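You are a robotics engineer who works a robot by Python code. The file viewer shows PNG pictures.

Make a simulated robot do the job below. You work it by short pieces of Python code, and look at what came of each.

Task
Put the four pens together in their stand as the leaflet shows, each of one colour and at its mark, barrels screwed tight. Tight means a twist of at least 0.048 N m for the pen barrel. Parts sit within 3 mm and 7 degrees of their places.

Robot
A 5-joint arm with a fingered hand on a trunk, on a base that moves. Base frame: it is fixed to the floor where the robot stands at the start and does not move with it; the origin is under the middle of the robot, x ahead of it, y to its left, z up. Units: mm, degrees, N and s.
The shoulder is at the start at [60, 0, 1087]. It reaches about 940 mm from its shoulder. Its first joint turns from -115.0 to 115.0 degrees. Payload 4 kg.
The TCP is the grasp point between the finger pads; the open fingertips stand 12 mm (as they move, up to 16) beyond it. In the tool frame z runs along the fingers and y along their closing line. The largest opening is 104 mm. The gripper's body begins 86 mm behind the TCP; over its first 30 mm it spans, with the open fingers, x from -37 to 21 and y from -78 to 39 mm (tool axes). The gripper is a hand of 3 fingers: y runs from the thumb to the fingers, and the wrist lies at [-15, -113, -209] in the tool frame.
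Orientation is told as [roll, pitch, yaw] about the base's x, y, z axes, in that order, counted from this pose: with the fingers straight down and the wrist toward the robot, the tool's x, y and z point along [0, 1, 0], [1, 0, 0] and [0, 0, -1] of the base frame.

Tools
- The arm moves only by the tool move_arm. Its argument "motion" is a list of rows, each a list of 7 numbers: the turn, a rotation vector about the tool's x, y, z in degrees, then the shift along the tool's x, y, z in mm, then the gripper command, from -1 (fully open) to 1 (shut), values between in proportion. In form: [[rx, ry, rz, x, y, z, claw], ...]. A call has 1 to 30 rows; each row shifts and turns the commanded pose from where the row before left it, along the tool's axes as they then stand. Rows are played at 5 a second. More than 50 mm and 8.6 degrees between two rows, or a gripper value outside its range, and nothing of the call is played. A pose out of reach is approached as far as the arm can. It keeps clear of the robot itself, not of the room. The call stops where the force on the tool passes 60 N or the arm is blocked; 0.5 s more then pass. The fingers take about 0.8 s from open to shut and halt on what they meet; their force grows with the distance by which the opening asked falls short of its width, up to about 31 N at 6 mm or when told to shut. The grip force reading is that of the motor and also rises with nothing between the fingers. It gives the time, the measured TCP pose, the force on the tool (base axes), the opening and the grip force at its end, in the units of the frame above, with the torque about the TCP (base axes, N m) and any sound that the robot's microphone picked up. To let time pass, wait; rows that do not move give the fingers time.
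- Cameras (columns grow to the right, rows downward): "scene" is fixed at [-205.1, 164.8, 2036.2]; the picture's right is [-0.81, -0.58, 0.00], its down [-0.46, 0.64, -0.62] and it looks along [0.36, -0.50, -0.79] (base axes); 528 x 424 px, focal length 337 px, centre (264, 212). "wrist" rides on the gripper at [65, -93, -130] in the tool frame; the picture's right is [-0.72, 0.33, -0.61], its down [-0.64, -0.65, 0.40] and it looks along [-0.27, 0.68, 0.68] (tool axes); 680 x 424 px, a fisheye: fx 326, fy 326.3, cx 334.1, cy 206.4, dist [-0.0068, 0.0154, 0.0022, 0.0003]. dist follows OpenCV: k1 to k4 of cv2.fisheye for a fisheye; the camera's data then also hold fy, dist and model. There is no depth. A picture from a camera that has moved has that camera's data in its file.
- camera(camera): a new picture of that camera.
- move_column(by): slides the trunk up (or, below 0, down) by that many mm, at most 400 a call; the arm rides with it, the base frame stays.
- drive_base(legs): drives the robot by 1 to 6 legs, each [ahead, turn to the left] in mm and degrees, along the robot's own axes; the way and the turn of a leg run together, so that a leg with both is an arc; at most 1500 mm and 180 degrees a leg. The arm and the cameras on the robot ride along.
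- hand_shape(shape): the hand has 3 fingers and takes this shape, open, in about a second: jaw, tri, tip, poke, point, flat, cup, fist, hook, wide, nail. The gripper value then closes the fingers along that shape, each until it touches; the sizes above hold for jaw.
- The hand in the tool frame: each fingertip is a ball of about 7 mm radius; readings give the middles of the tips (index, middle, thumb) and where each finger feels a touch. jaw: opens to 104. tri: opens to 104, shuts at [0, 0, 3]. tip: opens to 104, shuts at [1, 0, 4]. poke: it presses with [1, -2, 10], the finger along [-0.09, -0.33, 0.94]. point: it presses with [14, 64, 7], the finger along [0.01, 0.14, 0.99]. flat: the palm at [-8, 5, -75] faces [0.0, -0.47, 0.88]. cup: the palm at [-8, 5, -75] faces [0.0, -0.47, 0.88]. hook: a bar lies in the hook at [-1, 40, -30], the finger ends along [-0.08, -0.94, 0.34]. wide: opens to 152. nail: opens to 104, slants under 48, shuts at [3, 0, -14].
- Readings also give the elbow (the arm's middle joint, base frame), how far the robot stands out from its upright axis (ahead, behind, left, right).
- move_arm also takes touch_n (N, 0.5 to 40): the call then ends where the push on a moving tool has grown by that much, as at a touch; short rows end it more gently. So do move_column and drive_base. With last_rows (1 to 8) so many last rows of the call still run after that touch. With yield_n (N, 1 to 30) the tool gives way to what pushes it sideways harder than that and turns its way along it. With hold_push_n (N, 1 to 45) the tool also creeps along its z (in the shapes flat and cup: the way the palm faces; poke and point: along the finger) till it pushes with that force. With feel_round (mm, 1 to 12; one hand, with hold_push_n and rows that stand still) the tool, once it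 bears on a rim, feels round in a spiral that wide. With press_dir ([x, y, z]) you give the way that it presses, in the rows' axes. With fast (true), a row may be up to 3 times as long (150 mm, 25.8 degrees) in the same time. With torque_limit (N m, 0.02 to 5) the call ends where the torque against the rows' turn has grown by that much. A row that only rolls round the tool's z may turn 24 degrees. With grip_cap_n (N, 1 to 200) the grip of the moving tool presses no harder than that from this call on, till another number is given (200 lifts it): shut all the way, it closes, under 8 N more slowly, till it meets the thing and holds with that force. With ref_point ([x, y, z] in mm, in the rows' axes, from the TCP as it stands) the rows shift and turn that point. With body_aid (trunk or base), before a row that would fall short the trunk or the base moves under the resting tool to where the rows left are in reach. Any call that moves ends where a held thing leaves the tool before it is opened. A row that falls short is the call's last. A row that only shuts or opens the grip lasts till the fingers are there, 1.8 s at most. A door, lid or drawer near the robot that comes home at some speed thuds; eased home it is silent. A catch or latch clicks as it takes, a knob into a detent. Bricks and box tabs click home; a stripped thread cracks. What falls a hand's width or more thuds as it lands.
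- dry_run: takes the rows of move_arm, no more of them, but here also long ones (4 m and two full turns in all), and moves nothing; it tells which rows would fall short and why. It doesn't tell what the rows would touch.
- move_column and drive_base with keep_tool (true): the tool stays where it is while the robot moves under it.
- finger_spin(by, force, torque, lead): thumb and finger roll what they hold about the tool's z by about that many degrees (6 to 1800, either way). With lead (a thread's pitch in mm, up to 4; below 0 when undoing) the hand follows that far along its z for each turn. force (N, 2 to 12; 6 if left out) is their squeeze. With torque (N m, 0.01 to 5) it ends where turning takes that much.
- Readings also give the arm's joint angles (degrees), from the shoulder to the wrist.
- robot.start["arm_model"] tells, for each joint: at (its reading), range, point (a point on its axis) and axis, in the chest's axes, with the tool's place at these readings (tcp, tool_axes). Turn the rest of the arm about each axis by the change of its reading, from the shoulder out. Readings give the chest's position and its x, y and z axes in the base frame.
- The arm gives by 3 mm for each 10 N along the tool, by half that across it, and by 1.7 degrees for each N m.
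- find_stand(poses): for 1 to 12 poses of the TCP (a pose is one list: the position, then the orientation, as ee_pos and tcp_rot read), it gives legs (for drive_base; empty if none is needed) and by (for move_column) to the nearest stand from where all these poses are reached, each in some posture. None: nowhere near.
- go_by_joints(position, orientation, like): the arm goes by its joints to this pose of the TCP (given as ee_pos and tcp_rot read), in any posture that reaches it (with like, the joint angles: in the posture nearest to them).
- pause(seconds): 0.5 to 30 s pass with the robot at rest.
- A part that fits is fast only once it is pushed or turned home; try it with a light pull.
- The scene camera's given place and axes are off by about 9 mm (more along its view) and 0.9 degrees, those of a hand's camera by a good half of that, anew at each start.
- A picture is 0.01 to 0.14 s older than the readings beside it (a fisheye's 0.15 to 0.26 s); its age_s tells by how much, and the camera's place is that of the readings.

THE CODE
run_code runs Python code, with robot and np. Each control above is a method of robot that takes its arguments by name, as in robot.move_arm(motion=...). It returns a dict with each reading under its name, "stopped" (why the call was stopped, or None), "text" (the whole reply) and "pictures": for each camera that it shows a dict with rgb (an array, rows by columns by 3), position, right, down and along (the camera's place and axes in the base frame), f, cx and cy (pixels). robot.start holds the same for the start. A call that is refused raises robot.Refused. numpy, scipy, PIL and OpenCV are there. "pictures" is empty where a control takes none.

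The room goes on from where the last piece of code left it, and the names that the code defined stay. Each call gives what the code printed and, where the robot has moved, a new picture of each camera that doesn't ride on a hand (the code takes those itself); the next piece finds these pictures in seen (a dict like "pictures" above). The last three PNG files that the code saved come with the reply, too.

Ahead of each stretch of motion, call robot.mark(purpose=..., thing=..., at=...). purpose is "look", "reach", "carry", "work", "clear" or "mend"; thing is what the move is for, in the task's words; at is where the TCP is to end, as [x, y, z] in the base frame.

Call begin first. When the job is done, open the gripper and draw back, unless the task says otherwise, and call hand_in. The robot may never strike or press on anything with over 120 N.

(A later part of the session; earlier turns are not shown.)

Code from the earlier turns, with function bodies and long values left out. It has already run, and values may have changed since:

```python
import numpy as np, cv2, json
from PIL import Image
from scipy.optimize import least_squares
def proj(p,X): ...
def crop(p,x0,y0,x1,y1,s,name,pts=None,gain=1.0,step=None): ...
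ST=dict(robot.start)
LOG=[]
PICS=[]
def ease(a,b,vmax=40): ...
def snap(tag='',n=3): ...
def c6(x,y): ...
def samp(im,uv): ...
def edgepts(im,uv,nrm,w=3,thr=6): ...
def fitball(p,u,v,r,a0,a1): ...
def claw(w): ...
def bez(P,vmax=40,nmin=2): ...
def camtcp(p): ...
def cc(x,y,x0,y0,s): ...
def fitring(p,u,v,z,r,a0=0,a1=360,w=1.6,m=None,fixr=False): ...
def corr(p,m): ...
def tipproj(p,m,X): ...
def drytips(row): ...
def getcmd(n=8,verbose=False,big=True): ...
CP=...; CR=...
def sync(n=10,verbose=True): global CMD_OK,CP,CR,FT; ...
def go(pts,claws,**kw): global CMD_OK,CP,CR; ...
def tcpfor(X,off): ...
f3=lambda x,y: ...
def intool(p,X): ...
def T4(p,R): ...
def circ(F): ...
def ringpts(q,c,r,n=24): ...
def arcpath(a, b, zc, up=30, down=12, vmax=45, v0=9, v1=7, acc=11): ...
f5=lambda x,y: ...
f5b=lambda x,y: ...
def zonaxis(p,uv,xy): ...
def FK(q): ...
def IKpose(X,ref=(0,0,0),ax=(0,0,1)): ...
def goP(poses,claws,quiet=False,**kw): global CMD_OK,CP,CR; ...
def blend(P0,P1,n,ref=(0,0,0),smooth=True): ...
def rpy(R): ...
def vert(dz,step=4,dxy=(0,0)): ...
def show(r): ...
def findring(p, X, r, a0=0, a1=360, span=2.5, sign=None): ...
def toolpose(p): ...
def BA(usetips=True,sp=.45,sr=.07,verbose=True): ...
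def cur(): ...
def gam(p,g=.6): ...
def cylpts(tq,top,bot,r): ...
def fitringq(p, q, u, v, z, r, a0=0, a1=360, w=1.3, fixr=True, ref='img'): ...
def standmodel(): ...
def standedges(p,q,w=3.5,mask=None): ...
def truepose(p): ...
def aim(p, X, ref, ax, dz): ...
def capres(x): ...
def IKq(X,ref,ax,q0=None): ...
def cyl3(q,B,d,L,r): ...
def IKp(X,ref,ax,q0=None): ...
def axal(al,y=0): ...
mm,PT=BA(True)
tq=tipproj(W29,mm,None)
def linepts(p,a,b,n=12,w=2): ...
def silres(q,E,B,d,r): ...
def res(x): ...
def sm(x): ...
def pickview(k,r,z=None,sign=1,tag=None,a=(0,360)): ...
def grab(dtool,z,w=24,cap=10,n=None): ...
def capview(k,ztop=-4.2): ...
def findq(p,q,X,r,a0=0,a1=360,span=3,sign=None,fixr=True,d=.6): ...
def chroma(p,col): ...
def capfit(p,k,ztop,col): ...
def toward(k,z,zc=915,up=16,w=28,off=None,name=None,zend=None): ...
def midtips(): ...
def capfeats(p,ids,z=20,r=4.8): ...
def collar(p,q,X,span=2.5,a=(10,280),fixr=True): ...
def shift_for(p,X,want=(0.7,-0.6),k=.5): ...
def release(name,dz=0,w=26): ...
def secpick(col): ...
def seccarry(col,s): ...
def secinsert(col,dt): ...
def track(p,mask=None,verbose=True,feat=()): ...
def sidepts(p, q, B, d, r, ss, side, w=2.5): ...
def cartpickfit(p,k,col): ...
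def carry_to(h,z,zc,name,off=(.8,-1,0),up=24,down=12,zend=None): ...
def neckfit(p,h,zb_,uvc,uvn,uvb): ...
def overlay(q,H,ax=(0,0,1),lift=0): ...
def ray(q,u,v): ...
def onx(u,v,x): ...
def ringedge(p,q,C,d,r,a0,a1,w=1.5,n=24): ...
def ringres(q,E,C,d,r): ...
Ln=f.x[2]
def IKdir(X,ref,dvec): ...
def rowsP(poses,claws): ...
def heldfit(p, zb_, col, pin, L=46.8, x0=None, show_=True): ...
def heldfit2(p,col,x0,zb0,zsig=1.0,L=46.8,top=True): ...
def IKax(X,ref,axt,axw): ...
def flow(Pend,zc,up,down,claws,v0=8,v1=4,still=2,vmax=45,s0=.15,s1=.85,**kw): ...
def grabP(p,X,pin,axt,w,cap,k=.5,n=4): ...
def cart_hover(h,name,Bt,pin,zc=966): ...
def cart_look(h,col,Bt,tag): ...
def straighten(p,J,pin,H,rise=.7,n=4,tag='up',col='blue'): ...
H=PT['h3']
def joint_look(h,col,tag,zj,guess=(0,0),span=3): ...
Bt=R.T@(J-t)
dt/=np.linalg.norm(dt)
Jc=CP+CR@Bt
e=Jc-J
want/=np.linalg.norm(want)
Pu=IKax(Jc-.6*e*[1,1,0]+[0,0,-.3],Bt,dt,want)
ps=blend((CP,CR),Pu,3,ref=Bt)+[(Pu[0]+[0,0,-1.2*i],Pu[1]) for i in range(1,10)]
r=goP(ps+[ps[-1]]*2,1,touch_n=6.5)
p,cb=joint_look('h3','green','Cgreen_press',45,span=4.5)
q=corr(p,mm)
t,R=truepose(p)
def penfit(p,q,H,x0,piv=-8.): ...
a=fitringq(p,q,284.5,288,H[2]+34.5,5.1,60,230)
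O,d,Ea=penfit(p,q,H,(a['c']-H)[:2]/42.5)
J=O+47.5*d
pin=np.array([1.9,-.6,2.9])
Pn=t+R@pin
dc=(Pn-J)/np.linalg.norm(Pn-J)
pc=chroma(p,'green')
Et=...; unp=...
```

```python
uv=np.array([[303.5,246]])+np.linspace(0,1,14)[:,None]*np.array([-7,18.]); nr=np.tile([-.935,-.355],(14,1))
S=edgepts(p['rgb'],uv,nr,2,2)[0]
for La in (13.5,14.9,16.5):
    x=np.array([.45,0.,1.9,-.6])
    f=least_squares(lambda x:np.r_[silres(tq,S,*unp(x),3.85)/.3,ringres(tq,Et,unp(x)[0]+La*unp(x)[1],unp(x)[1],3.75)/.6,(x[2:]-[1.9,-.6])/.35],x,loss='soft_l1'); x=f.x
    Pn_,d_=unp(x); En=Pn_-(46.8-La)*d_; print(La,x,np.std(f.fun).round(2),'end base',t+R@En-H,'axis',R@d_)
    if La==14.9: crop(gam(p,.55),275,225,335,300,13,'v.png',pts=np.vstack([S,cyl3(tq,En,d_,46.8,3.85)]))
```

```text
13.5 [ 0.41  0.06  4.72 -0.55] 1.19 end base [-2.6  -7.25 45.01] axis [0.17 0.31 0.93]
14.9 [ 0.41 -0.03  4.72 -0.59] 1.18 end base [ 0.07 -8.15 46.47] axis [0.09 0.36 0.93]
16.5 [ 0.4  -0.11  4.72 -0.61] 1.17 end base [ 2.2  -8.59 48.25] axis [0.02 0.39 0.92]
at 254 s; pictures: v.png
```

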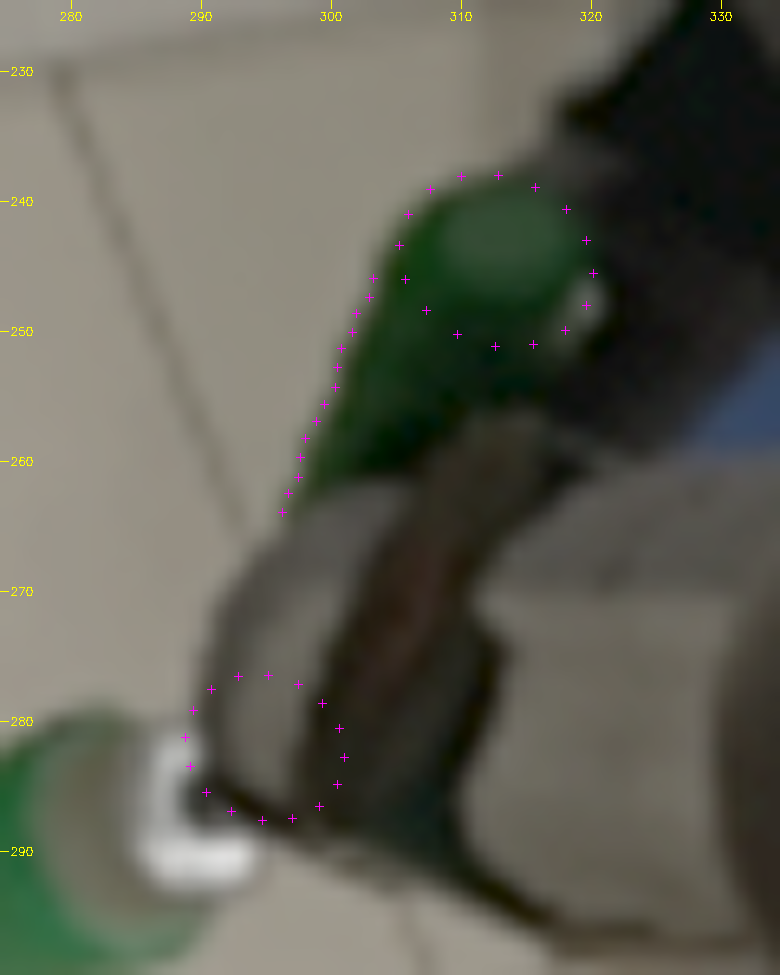

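```python
sync()
J=H+[-.6,-8.1,47.0]; Bt=R.T@(J-t); pin=np.array([3.8,-.6,2.9]); dt=pin-Bt; print(np.linalg.norm(dt)); dt/=np.linalg.norm(dt); print(Bt,dt,R@dt)
e=CP+CR@Bt-J; print('cmd-true',e)
want=np.array([-.01,-.075,1.]); want/=np.linalg.norm(want)
def swing(J,Bt,dt,a0,a1,n,e0,e1):
    out=[]
    for i in range(1,n+1):
        s=.5*sm(i/n)+.5*i/n; a=a0+(a1-a0)*s; a/=np.linalg.norm(a); out.append(IKax(J+e0+(e1-e0)*s,Bt,dt,a))
    return out
ps=swing(J,Bt,dt,CR@dt,want,10,e,np.r_[.5*e[:2],0]-1.0*want)
print(ps[-1][0],rpy(ps[-1][1]))
print(robot.dry_run(motion=rowsP(ps,1))['text'])
r=goP(ps+[ps[-1]]*2,1,touch_n=4); show(r)
p=snap('Cgreen_swing',8); track(p); q=corr(p,mm); t,R=truepose(p)
print('end by rigid',t+R@Bt-H,'axis',R@dt)
crop(gam(p,.6),235,215,345,315,9,'v.png',pts=np.vstack([cyl3(q,O,d,20,7),cyl3(q,O+34.8*d,d,7.2,5.05),cyl3(tq,Bt,dt,46.8,3.85)]))
```

```text
cmd [ 710.97 -340.72  906.49] [  1.56  -4.45 -30.84] tips [  0.91   7.02   2.97  -7.97  -1.99 -58.18   0.96  -8.85   2.89] rms 0.25
31.107575987703186
[-7.59 -0.23 31.84] [ 0.37 -0.01 -0.93] [0.1  0.34 0.94]
cmd-true [-1.11  0.31 -1.3 ]
[ 705.93 -352.83  906.91] [ 24.     4.21 -62.07]
every row is in reach
fingertips at the last pose, as now bent (base frame): [[711.0, -358.0, 904.0], [679.0, -369.0, 957.0], [704.0, -344.0, 905.0]]
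t 256.5 pos [705.2, -353.1, 906.1] rot [24.0, 4.2, -62.0] F [0.3, 0.3, -0.8] T [0.01, 0.03, -0.03] w 0.0 ff 6.5 stop stopped in row 12: the held thing left the tool; the commanded pose is now the measured one
    mean force: [0.66, -0.15, 0.86] | fingertips: [[3.0, 3.2, 4.1], [-9.1, -4.4, -47.7], [-0.3, -8.1, 3.1]] | stopped in row 12: the held thing left the tool; the commanded pose is now the measured one
track dp [ 0.33  0.13 -0.02  0.   -0.   -0.02] {'back': 69, 'front': 37}
end by rigid [-1.48 -7.54 45.56] axis [-0.01 -0.07  1.  ]
at 257 s; pictures: scene, v.png
```

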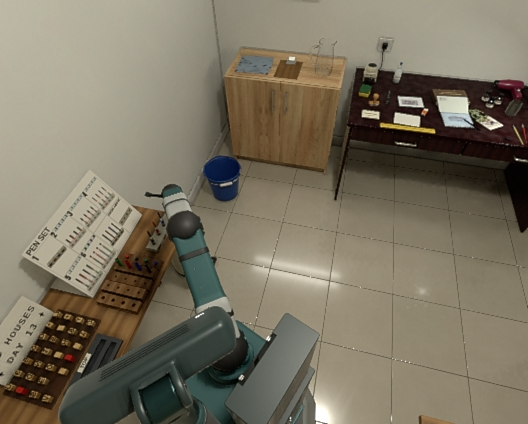

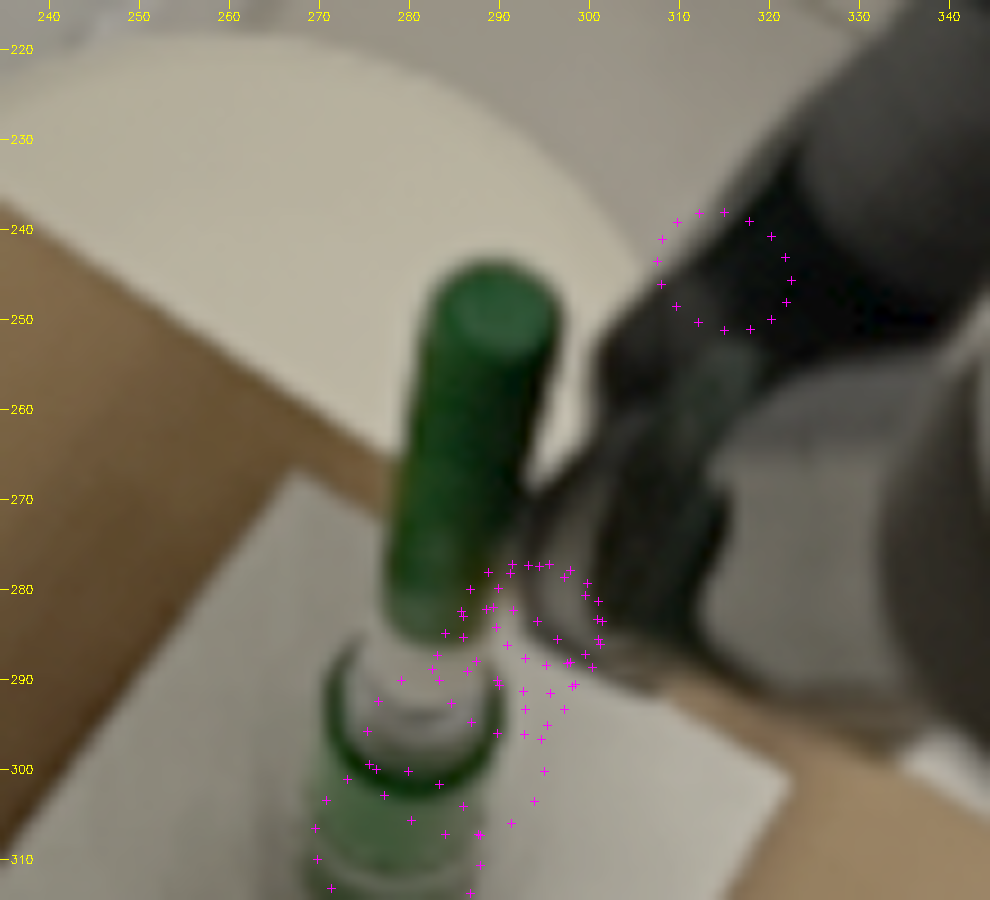

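```python
pA=snap('Cgreen_free',10); track(pA); qA=corr(pA,mm); t,R=truepose(pA); print(t,np.abs(pA['rgb'].astype(float)-p['rgb'])[240:310,265:305].mean())
crop(gam(pA,.7),250,235,320,335,10,'v.png',pts=overlay(qA,H))
crop(gam(pA,.7),250,235,320,335,10,'v2.png')
Image.fromarray(gam(pA,.7)['rgb'] if isinstance(gam(pA,.7),dict) else gam(pA,.7)).resize((1360,848),Image.BICUBIC).save('v3.png')
```

```text
track dp [ 0.35  0.13 -0.03  0.   -0.   -0.02] {'back': 69, 'front': 37}
[ 705.61 -352.46  906.46] 16.12964285714286
at 260 s; pictures: v.png, v2.png, v3.png
```

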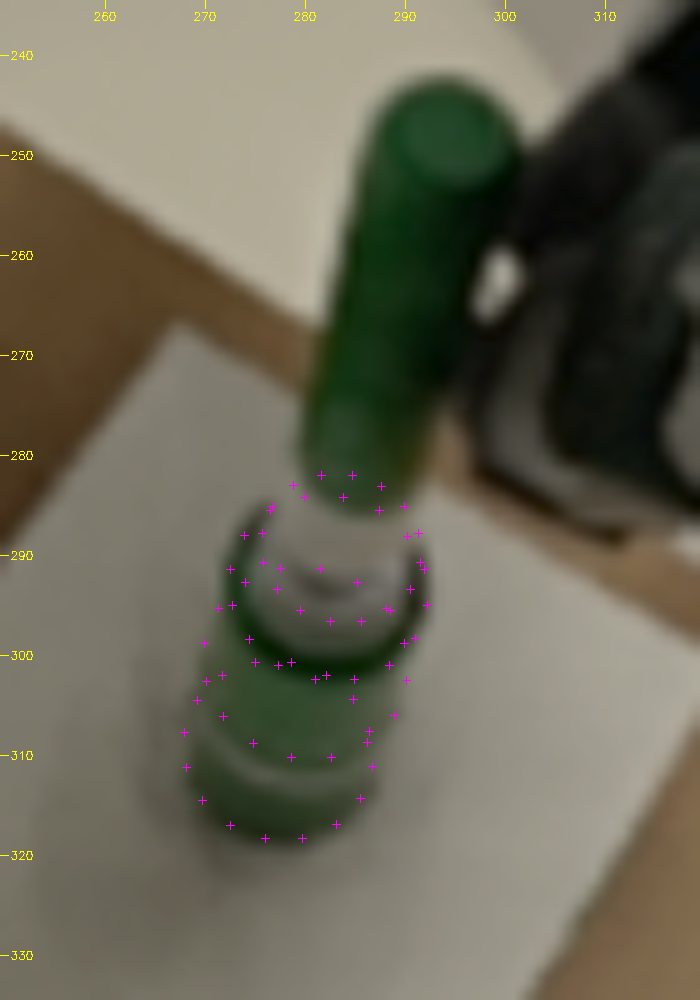

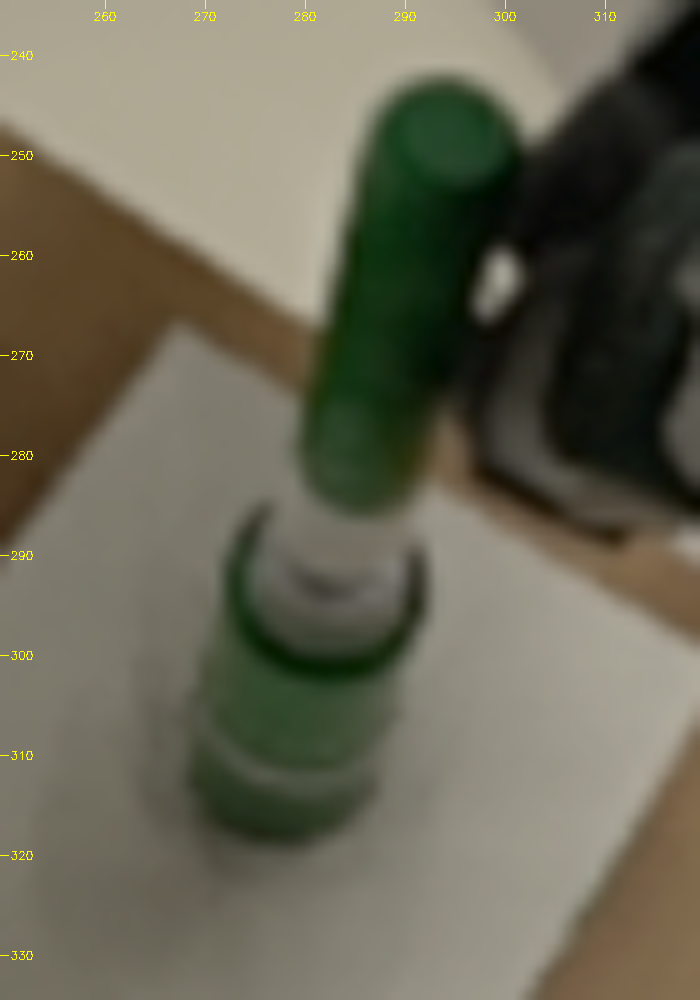

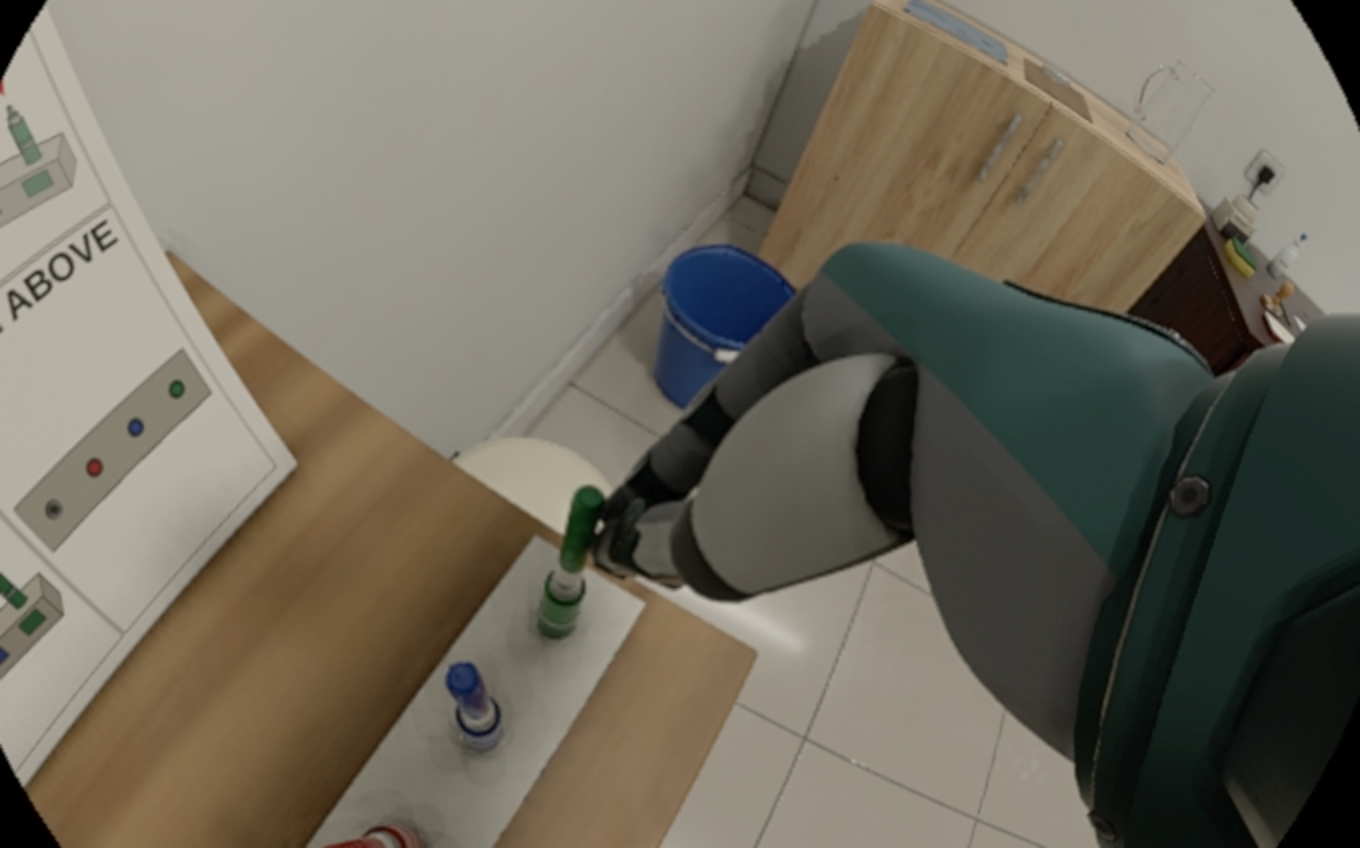

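```python
pB=snap('Cgreen_free2',10); track(pB); qB=corr(pB,mm); t,R=truepose(pB); print(t,np.abs(pB['rgb'].astype(float)-pA['rgb'])[240:310,265:305].mean())
a=fitringq(pB,qB,282.3,293,H[2]+34.8,5.1,0,180); print('collar base',a['c']-H,a['sd'])
def sidepts2(p,q,B,d,r,ss,w=2.5):
    uv=[];nr=[]
    for s in ss:
        X=B+d*s; v=X-q['position']; nn=np.cross(v,d); nn/=np.linalg.norm(nn)
        for sg in (1,-1):
            uv.append(proj(q,X+sg*r*nn)); tg=proj(q,X+sg*r*nn+.1*d)-uv[-1]; m=np.array([-tg[1],tg[0]]); nr.append(m/np.linalg.norm(m))
    return np.array(uv),np.array(nr)
for zj in (46,47.5):
    J=np.r_[(a['c']-H)[:2]*1.2,zj]+H; x=np.array([0,0.,0,0])
    def unp(x): d=np.r_[x[:2],1]; return J+np.r_[x[2:],0],d/np.linalg.norm(d)
    for it in range(3):
        B,d=unp(x); uv,nr=sidepts2(pB,qB,B,d,3.85,np.arange(14,44,1.5)); k=uv[:,0]<np.repeat(uv[:,0].reshape(-1,2).mean(1),2)
        S=edgepts(pB['rgb'],uv[k],nr[k],3,2)[0]; Et=ringedge(pB,qB,B+46.8*d,d,3.7,190,330,w=3); E1=ringedge(pB,qB,B+Ln*d,d,3.85,30,150,w=2.5)
        f=least_squares(lambda x:np.r_[silres(qB,S,*unp(x),3.9)/.3,ringres(qB,Et,unp(x)[0]+46.8*unp(x)[1],unp(x)[1],3.8)/.4,x[2:]/.25],x,loss='soft_l1'); x=f.x
    B,d=unp(x); print(zj,x,np.std(f.fun).round(2),'boundary res',ringres(qB,E1,B+Ln*d,d,3.85).mean().round(2),'in tool: end',R.T@(B-t),'axis',R.T@d)
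    for ft in (0,2):
        v=t+R@np.array(ST['fingertips'][ft])-B; print('  finger',ft,'s',(v@d).round(1),'gap',(np.linalg.norm(np.cross(v,d))-10.85).round(1))
crop(gam(pB,.7),260,235,320,315,12,'v.png',pts=np.vstack([S,Et,E1,cyl3(qB,B,d,46.8,3.85)]))
```

```text
track dp [ 0.34  0.13 -0.02  0.   -0.   -0.02] {'back': 69, 'front': 37}
[ 705.6  -352.47  906.47] 4.632261904761905
collar base [ 0.16 -0.24 34.8 ] 0.12
46 [ 0.02 -0.01  0.07  0.05] 0.32 boundary res 0.55 in tool: end [-3.05 -5.89 33.83] axis [ 0.42 -0.06 -0.91]
  finger 0 s 28.9 gap 2.0
  finger 2 s 29.2 gap -0.5
47.5 [0.   0.01 0.04 0.03] 0.3 boundary res 0.82 in tool: end [-2.47 -5.99 32.45] axis [ 0.41 -0.08 -0.91]
  finger 0 s 27.2 gap 2.4
  finger 2 s 27.7 gap -0.7
at 262 s; pictures: v.png
```

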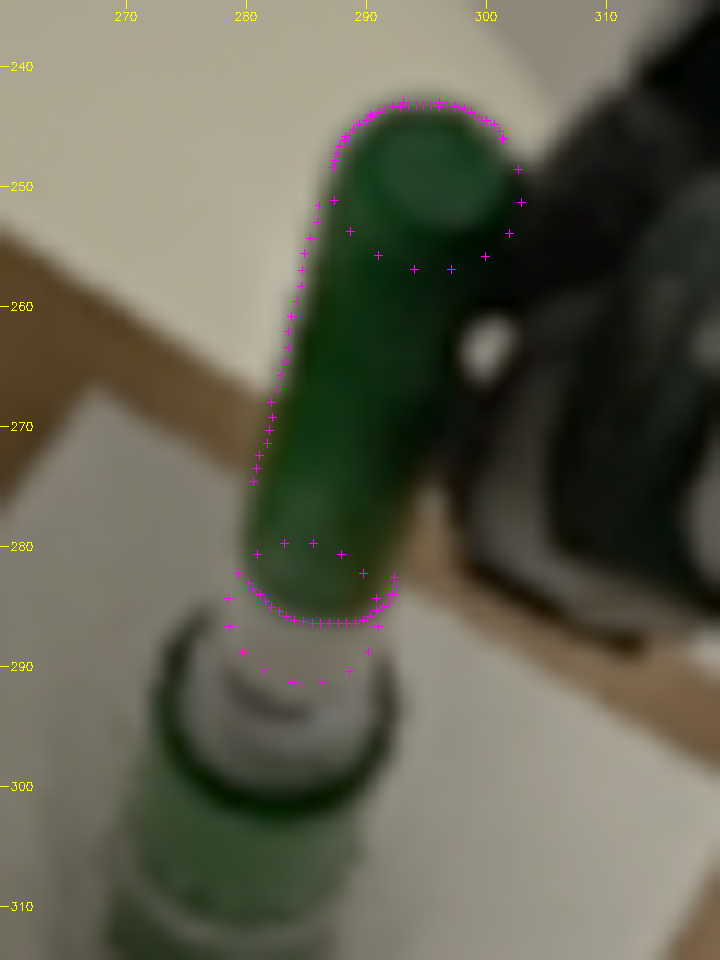

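```python
CMD_OK=False; sync()
Ac=H+[.2,-.25,45.3]; dcv=np.array([.008,0,1.])
AXT=np.array([0,-.11,1.]); AXT/=np.linalg.norm(AXT); PINC=np.array([.7,-.7,3.3])
Pg=IKpose(Ac+dcv*14.5,PINC,AXT); print(Pg[0],rpy(Pg[1]))
robot.mark(purpose='mend',thing='green cartridge',at=[float(v) for v in Pg[0]])
a0=CR.T@np.array([0,0,-1.])
def feas(P): return IKpose(P[0],(0,0,0),P[1].T@np.array([0,0,-1.]))
P1=feas((CP+CR@np.array([-3.5,-1,0]),CR)); P2=feas((CP+CR@np.array([-6,-5.5,0]),CR))
Pm=IKpose(Ac+dcv*24,PINC,AXT)
ps=[P1,P2,P2]+[feas(P) for P in blend(P2,Pm,7,ref=PINC)]; ps+=blend(Pm,Pg,2)
def segd(a,b,c,d):
    s=np.linspace(0,1,30)[:,None]; A=a+(b-a)*s; C=c+(d-c)*s; return np.linalg.norm(A[:,None]-C[None],axis=2).min()
for P in ps:
    t_,R_=P; c0=R_.T@(Ac-t_); c1=R_.T@(Ac+46.8*dcv-t_)
    print([round(segd(np.array(a,float),np.array(b,float),c0,c1)-r_-3.85,1) for a,b,r_ in [((0,20,4),(4,33,-17),7.5),((0,-21,3),(0,-32,-20),9),((-9,-4,-48),(-9,10,-50),8),((1,5,4),(4,20,-17),7.5),((0,-8,3),(0,-20,-20),8)]])
print(robot.dry_run(motion=rowsP(ps,claw(26)))['text'])
```

```text
cmd [ 705.38 -352.25  906.53] [ 24.08   4.22 -62.09] tips [  1.99   2.9    4.11  -8.86  -3.96 -47.85  -2.02  -7.92   3.95] rms 0.25
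[ 711.44 -340.88  891.99] [  0.    -6.28 -28.84]
[np.float64(18.0), np.float64(6.6), np.float64(37.4), np.float64(5.1), np.float64(1.4)]
[np.float64(15.2), np.float64(11.6), np.float64(38.7), np.float64(4.4), np.float64(4.7)]
[np.float64(15.2), np.float64(11.6), np.float64(38.7), np.float64(4.4), np.float64(4.7)]
[np.float64(14.4), np.float64(11.5), np.float64(37.5), np.float64(3.5), np.float64(4.2)]
[np.float64(12.4), np.float64(11.3), np.float64(34.2), np.float64(1.2), np.float64(2.8)]
[np.float64(10.3), np.float64(10.7), np.float64(29.9), np.float64(-1.9), np.float64(1.0)]
[np.float64(8.8), np.float64(9.8), np.float64(25.4), np.float64(-4.6), np.float64(-1.0)]
[np.float64(8.5), np.float64(8.7), np.float64(21.8), np.float64(-6.1), np.float64(-2.8)]
[np.float64(9.0), np.float64(7.8), np.float64(19.7), np.float64(-6.0), np.float64(-4.0)]
[np.float64(9.3), np.float64(7.4), np.float64(19.0), np.float64(-5.6), np.float64(-4.5)]
[np.float64(9.3), np.float64(7.4), np.float64(14.6), np.float64(-5.6), np.float64(-4.5)]
[np.float64(9.3), np.float64(7.4), np.float64(10.5), np.float64(-5.6), np.float64(-4.5)]
every row is in reach
fingertips at the last pose, as now bent (base frame): [[715.0, -341.0, 889.0], [699.0, -344.0, 939.0], [704.0, -339.0, 887.0]]
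at 265 s; pictures: scene
```

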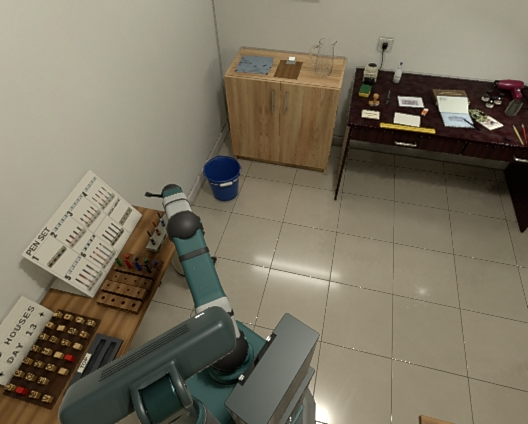

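```python
pC=snap('chk',3); dd=np.abs(pC['rgb'].astype(float)-pB['rgb'])[240:310,275:305].mean(); print('change',dd)
if dd<12:
    r=goP(ps+[ps[-1]]*2,[1]+[claw(26)]*(len(ps)-3)+[claw(20)]*4); show(r)
    p=snap('Cgreen_low',8); track(p); q=corr(p,mm); t,R=truepose(p); print(t,'cmd-true',CP-t,'axis point in tool',R.T@(Ac+14.5*dcv-t))
    crop(gam(p,.6),250,215,380,325,8,'v.png',pts=np.vstack([overlay(q,H),cyl3(q,Ac,dcv,46.8,3.85)]))
else: crop(gam(pC,.7),250,225,330,325,10,'v.png')
```

```text
change 13.956666666666667
at 267 s; pictures: v.png
```

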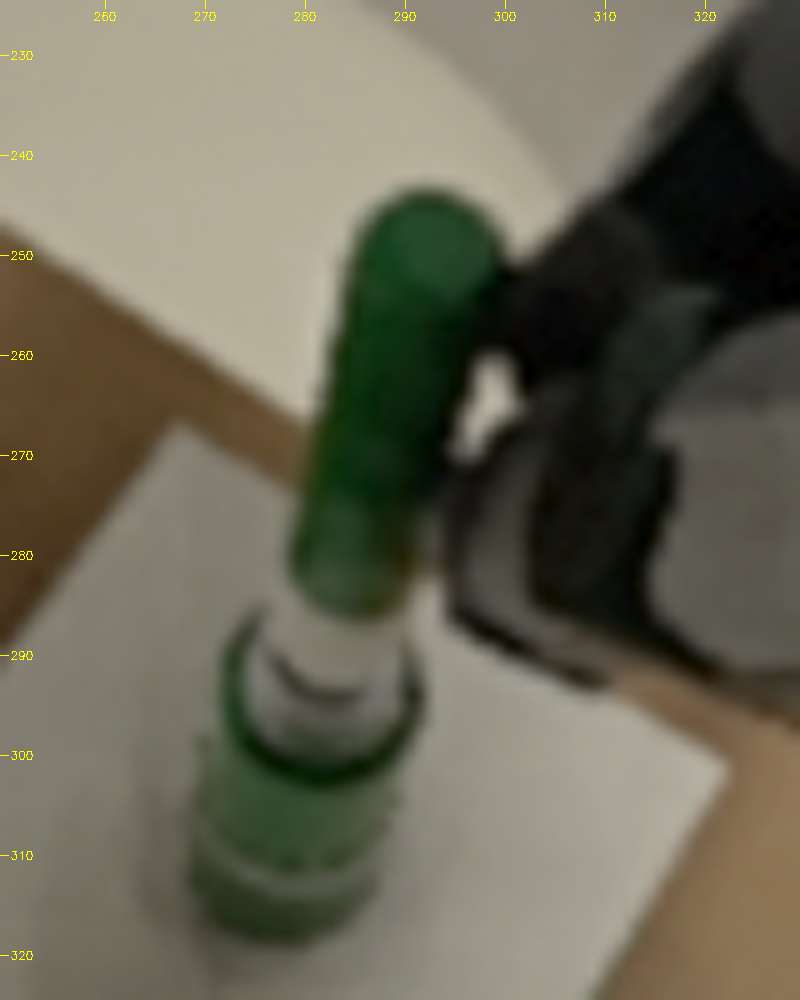

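```python
r=goP(ps+[ps[-1]]*2,[1]+[claw(26)]*(len(ps)-3)+[claw(20)]*4); show(r)
p=snap('Cgreen_low',8); track(p); q=corr(p,mm); t,R=truepose(p); print(t,'cmd-true',CP-t,'axis point in tool',R.T@(Ac+14.5*dcv-t))
crop(gam(p,.6),250,215,380,325,8,'v.png',pts=np.vstack([overlay(q,H),cyl3(q,Ac,dcv,46.8,3.85)]))
```

```text
Traceback (most recent call last):
  File "code163", line 1, in <module>
    r=goP(ps+[ps[-1]]*2,[1]+[claw(26)]*(len(ps)-3)+[claw(20)]*4); show(r)
  File "code27", line 23, in goP
    r=upd(robot.move_arm(motion=rows,**kw)); CP,CR=p,R
          ~~~~~~~~~~~~~~^^^^^^^^^^^^^^^^^^
Refused: row 7 steps farther than a row can; nothing moved
at 269 s; pictures: scene
```

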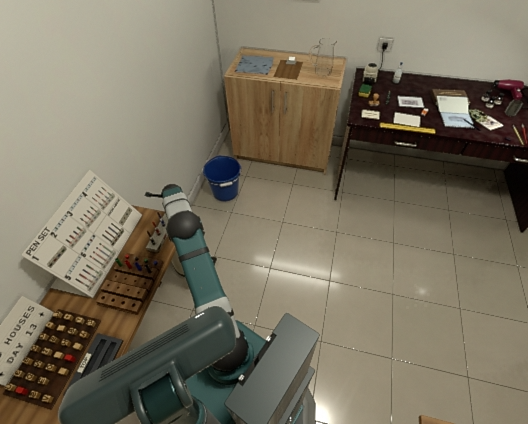

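```python
ps=[P1,P2,P2]+[feas(P) for P in blend(P2,Pm,9,ref=PINC)]; ps+=blend(Pm,Pg,2)
r=goP(ps+[ps[-1]]*2,[1]+[claw(26)]*(len(ps)-3)+[claw(20)]*4); show(r)
p=snap('Cgreen_low',8); track(p); q=corr(p,mm); t,R=truepose(p); print(t,'cmd-true',CP-t,'axis point in tool',R.T@(Ac+14.5*dcv-t))
crop(gam(p,.6),250,215,380,325,8,'v.png',pts=np.vstack([overlay(q,H),cyl3(q,Ac,dcv,46.8,3.85)]))
```

```text
t 274.8 pos [711.0, -340.0, 891.9] rot [0.0, -6.1, -28.8] F [0.3, -0.3, -0.4] T [0.01, 0.02, 0.01] w 20.1 ff 0.1 stop None
    mean force: [0.0, -0.13, 0.05] | fingertips: [[0.4, 17.2, 4.3], [-8.8, -4.9, -47.7], [0.2, -18.1, 3.3]]
track dp [ 0.37  0.14  0.08  0.02  0.   -0.01] {'back': 68, 'front': 89}
[ 712.07 -340.08  892.16] cmd-true [-0.63 -0.8  -0.17] axis point in tool [-0.31 -0.87  3.45]
at 275 s; pictures: scene, v.png
```

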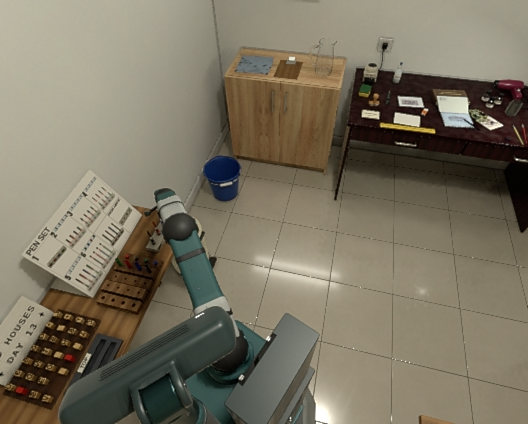

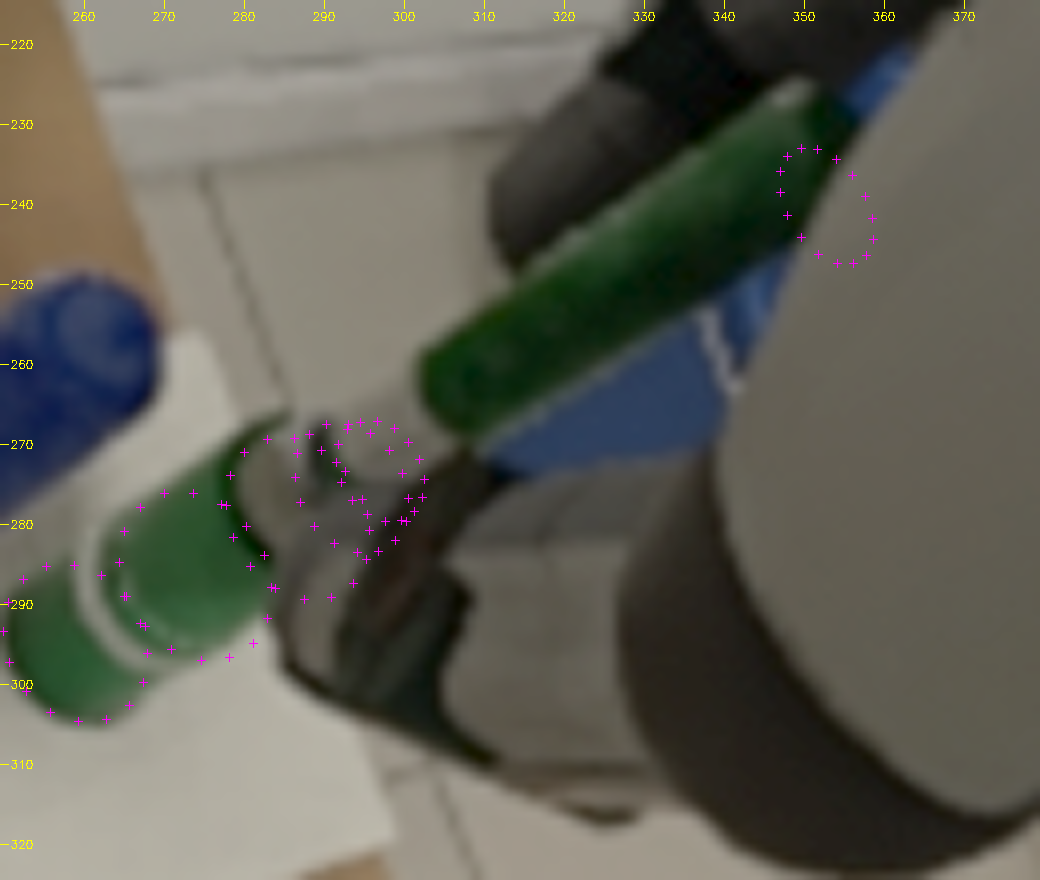

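```python
a=fitringq(p,q,286,273.5,H[2]+34.8,5.1,130,250); print('collar base',a['c']-H,a['sd'])
x=np.array([.06,.04,1.2,.8,45.5])
def unp(x): d=np.r_[x[:2],1]; return H+x[2:5],d/np.linalg.norm(d)
for it in range(3):
    B,d=unp(x); uv,nr=sidepts2(p,q,B,d,3.85,np.arange(13,40,1.5)); S=edgepts(chroma(p,'green')['rgb'],uv,nr,2.5,2)[0]
    E1=ringedge(p,q,B+Ln*d,d,3.85,110,230,w=2.5); E0=ringedge(p,q,B,d,3.5,140,215,w=2)
    def rs(x):
        B,d=unp(x); return np.r_[silres(q,S,B,d,3.95)/.4,ringres(q,E1,B+Ln*d,d,3.85)/.4,(x[2:4]-(a['c']-H)[:2]*1.2)/.15,(x[4]-45.5)/.5]
    f=least_squares(rs,x,loss='soft_l1'); x=f.x
B,d=unp(x); print(x,np.std(f.fun).round(2)); Bt=R.T@(B-t); dt=R.T@d; print('end',Bt,'axis',dt,'at pinch height',Bt+dt*(Bt[2]-3.5)/-dt[2])
crop(gam(p,.6),270,215,370,295,10,'v.png',pts=np.vstack([S,E1,cyl3(q,B,d,46.8,3.85),ringpts(q,a['c'],5.1,12)]))
```

```text
collar base [ 2.95  0.75 34.8 ] 0.27
[ 0.02 -0.01  2.4   0.67 45.63] 1.38
end [ 1.48 -1.03 17.69] axis [ 0.01  0.13 -0.99] at pinch height [1.57 0.82 3.5 ]
at 275 s; pictures: v.png
```

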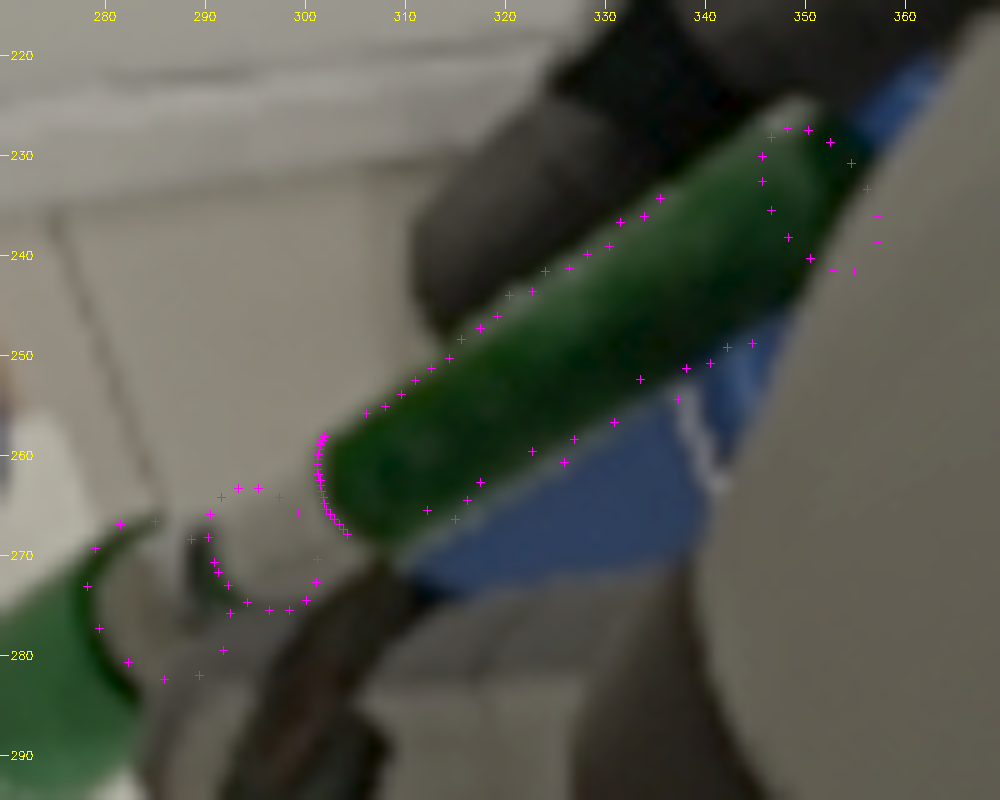

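```python
g=CP+CR@np.array([.85,1.0,0]); 
r=goP([(g,CR)]*2+[(g,CR)],[claw(16),claw(16),1],grip_cap_n=9); show(r)
r=goP([(g,CR)]*2,1,quiet=True); show(r)
p=snap('Cgreen_lowgrip',8); track(p); q=corr(p,mm); t,R=truepose(p); tc=np.array([ST['touch'][0],ST['touch'][2]],float).mean(0); print(t,'cmd-true',CP-t,'pinch',tc,t+R@tc-H,ST['finger_force'])
crop(gam(p,.6),250,215,380,325,8,'v.png',pts=np.vstack([overlay(q,H),cyl3(q,H+[0,0,45.5],np.array([0,0,1.]),46.8,3.85)]))
```

```text
t 276.6 pos [711.0, -340.0, 891.8] rot [0.0, -6.1, -28.8] F [0.1, 0.6, 1.1] T [0.02, -0.03, 0.03] w 6.1 ff 9.1 stop None
    mean force: [-0.15, 0.16, -0.02] | fingertips: [[2.0, 8.1, 3.9], [-9.4, -3.3, -52.0], [-0.4, -9.9, 2.4]] | touch: [[1.4, 3.7, 3.6], -, [0.8, -5.3, 3.6]]
    mean force: [-0.2, -0.17, 0.19] | fingertips: [[0.9, 6.9, 4.0], [-8.8, -2.9, -57.0], [-0.4, -10.6, 3.1]] | touch: [[1.0, 2.5, 3.6], -, [1.7, -4.3, 3.5]]
track dp [ 0.31  0.12  0.24  0.02  0.   -0.01] {'back': 67, 'front': 89}
[ 712.   -340.1   892.31] cmd-true [ 0.72 -0.52 -0.21] pinch [ 1.35 -0.9   3.55] [ 1.03  1.19 59.85] 9.1
at 277 s; pictures: scene, v.png
```

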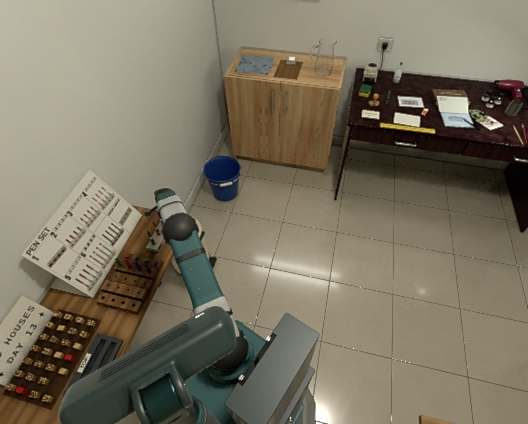

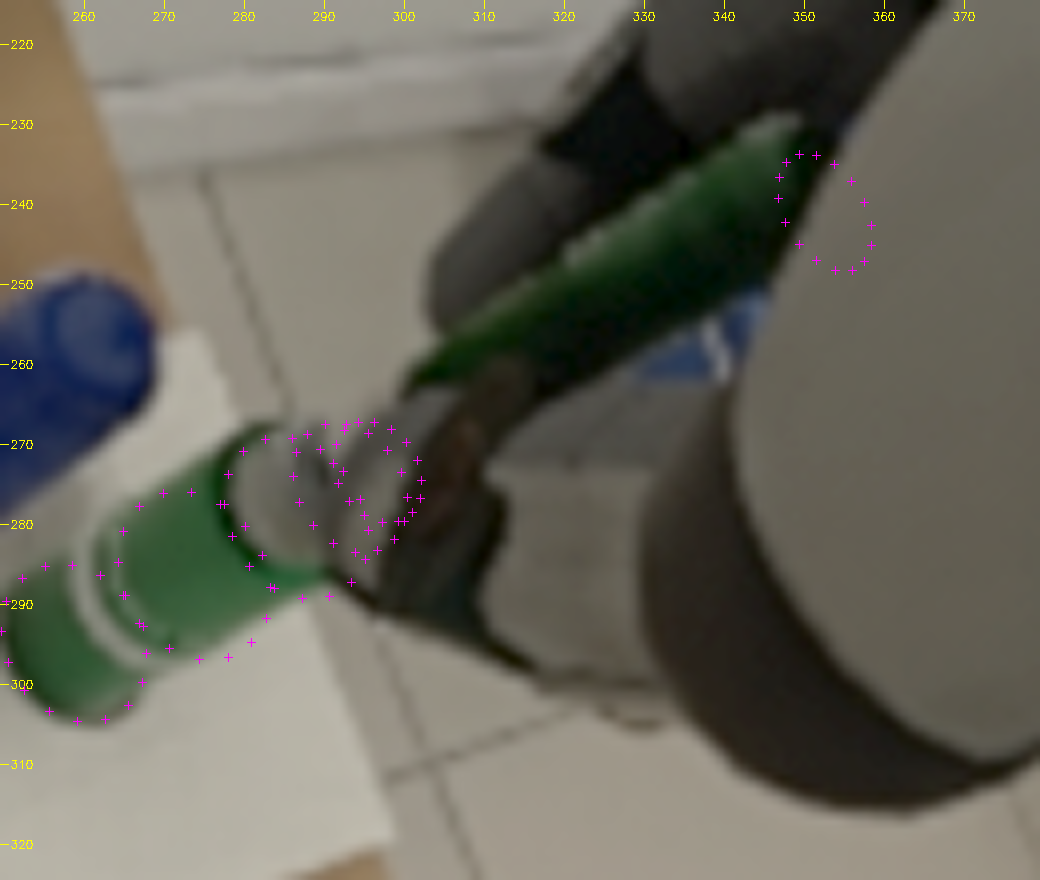

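```python
robot.mark(purpose='work',thing='green cartridge',at=[float(CP[0]-1),float(CP[1]),float(CP[2]-4)])
ps=vert(-9.6,1.2,dxy=(-1.1,-.1))
r=goP(ps+[ps[-1]]*2,1,touch_n=8,grip_cap_n=10); show(r)
p=snap('Cgreen_press2',8); track(p); q=corr(p,mm); t,R=truepose(p); tc=np.array([ST['touch'][0],ST['touch'][2]],float).mean(0); print(t,'pinch',tc,t+R@tc-H,ST['finger_force'])
crop(gam(p,.6),250,215,380,325,8,'v.png',pts=np.vstack([overlay(q,H),cyl3(q,H+[0,0,42],np.array([0,0,1.]),46.8,3.85)]))
```

```text
t 279.4 pos [711.5, -341.7, 889.2] rot [0.1, -6.5, -29.0] F [0.9, -1.0, 1.4] T [-0.01, 0.03, -0.03] w 4.3 ff 10.4 stop stopped in row 9: the force on the tool changed by as much as was asked; the commanded pose now lies on the row's line, as far along as the tool got
    fingertips: [[1.5, 7.3, 4.1], [-8.9, -1.7, -58.4], [-0.4, -9.4, 1.2]] | touch: [[0.7, 3.8, 3.0], -, [1.6, -5.4, 3.2]] | stopped in row 9: the force on the tool changed by as much as was asked; the commanded pose now lies on the row's line, as far along as the tool got
track dp [0.08 0.03 0.19 0.02 0.   0.01] {'back': 64, 'front': 88}
[ 712.15 -341.55  889.15] pinch [ 1.15 -0.8   3.1 ] [ 1.15 -0.46 57.14] 10.4
at 279 s; pictures: scene, v.png
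```

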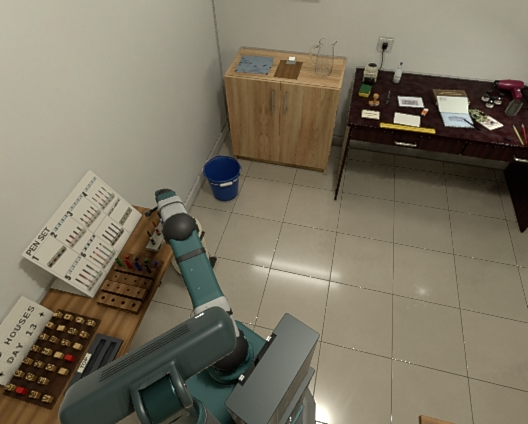

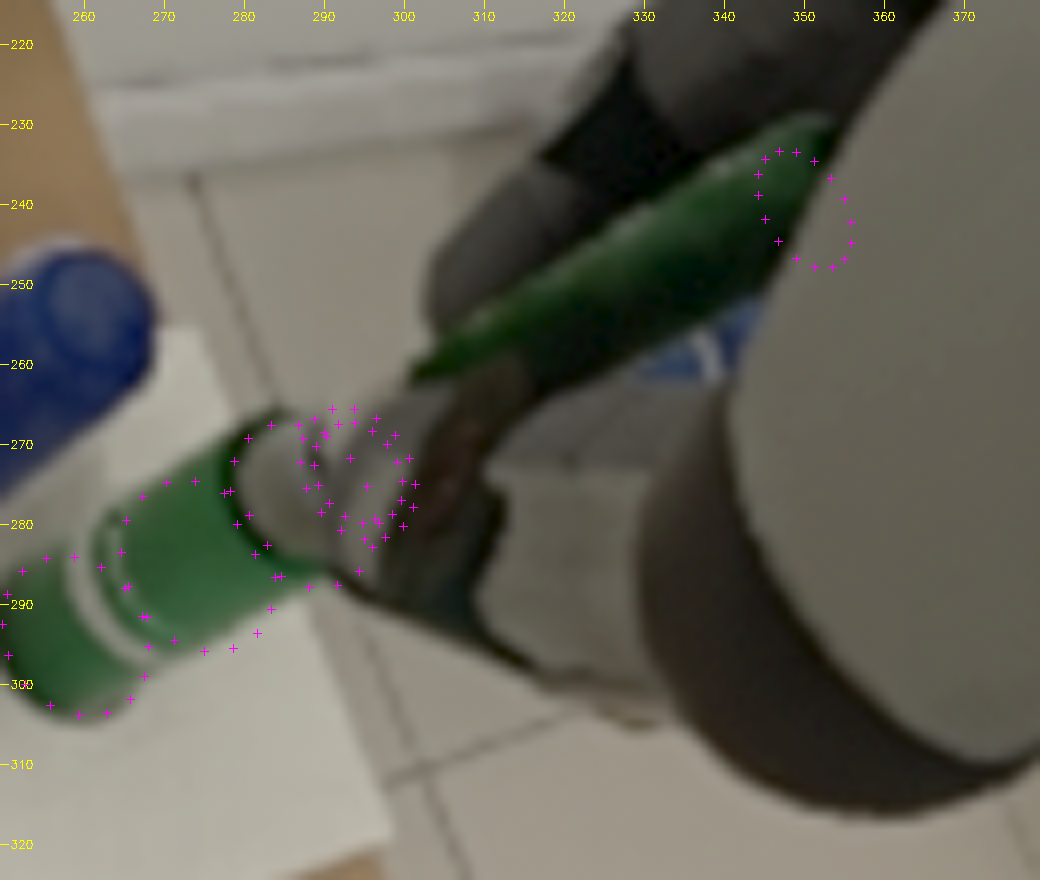

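```python
pa=[x for x in PICS if x['tag']=='Cgreen_lowgrip'][-1]
crop(gam(pa,.7),275,220,360,290,12,'v.png'); crop(gam(p,.7),275,220,360,290,12,'v2.png')
for L in LOG[-6:]: print(L['time'],'heard' in L['text'],L['contact_force'])
print(LOG[-1]['text'])
```

```text
253.5 False [-0.7, 0.8, 2.8]
256.5 False [0.3, 0.3, -0.8]
274.8 False [0.3, -0.3, -0.4]
276.6 False [0.1, 0.6, 1.1]
277.1 False [0.3, -0.2, 0.4]
279.4 False [0.9, -1.0, 1.4]
time: 279.4
ee_pos: [711.5, -341.7, 889.2]
tcp_rot: [0.1, -6.5, -29.0]
contact_force: [0.9, -1.0, 1.4]
torque: [-0.01, 0.03, -0.03]
gripper_width: 4.3
finger_force: 10.4
shape: tip
fingertips: [[1.5, 7.3, 4.1], [-8.9, -1.7, -58.4], [-0.4, -9.4, 1.2]]
touch: [[0.7, 3.8, 3.0], -, [1.6, -5.4, 3.2]]
joint angles: [28.9, 52.4, 0.0, 73.9, 0.0, 10.1, 0.0]
elbow: [315.3, -140.3, 1266.1]
joints allow a turn about the tool's z of: [0.0, 0.0]
trunk travel left (down, up): [-600.0, 390.0]
robot x, y, heading: [-1.5, -1.8, 0.2]
stands out: [747.0, 286.0, 326.0, 377.0]
chest position: [-0.2, -0.7, 1087.5]
chest axes: [[1.0, 0.0, 0.0], [0.0, 1.0, 0.0], [0.0, 0.0, 1.0]]
stopped in row 9: the force on the tool changed by as much as was asked; the commanded pose now lies on the row's line, as far along as the tool got
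at 279 s; pictures: v.png, v2.png
```

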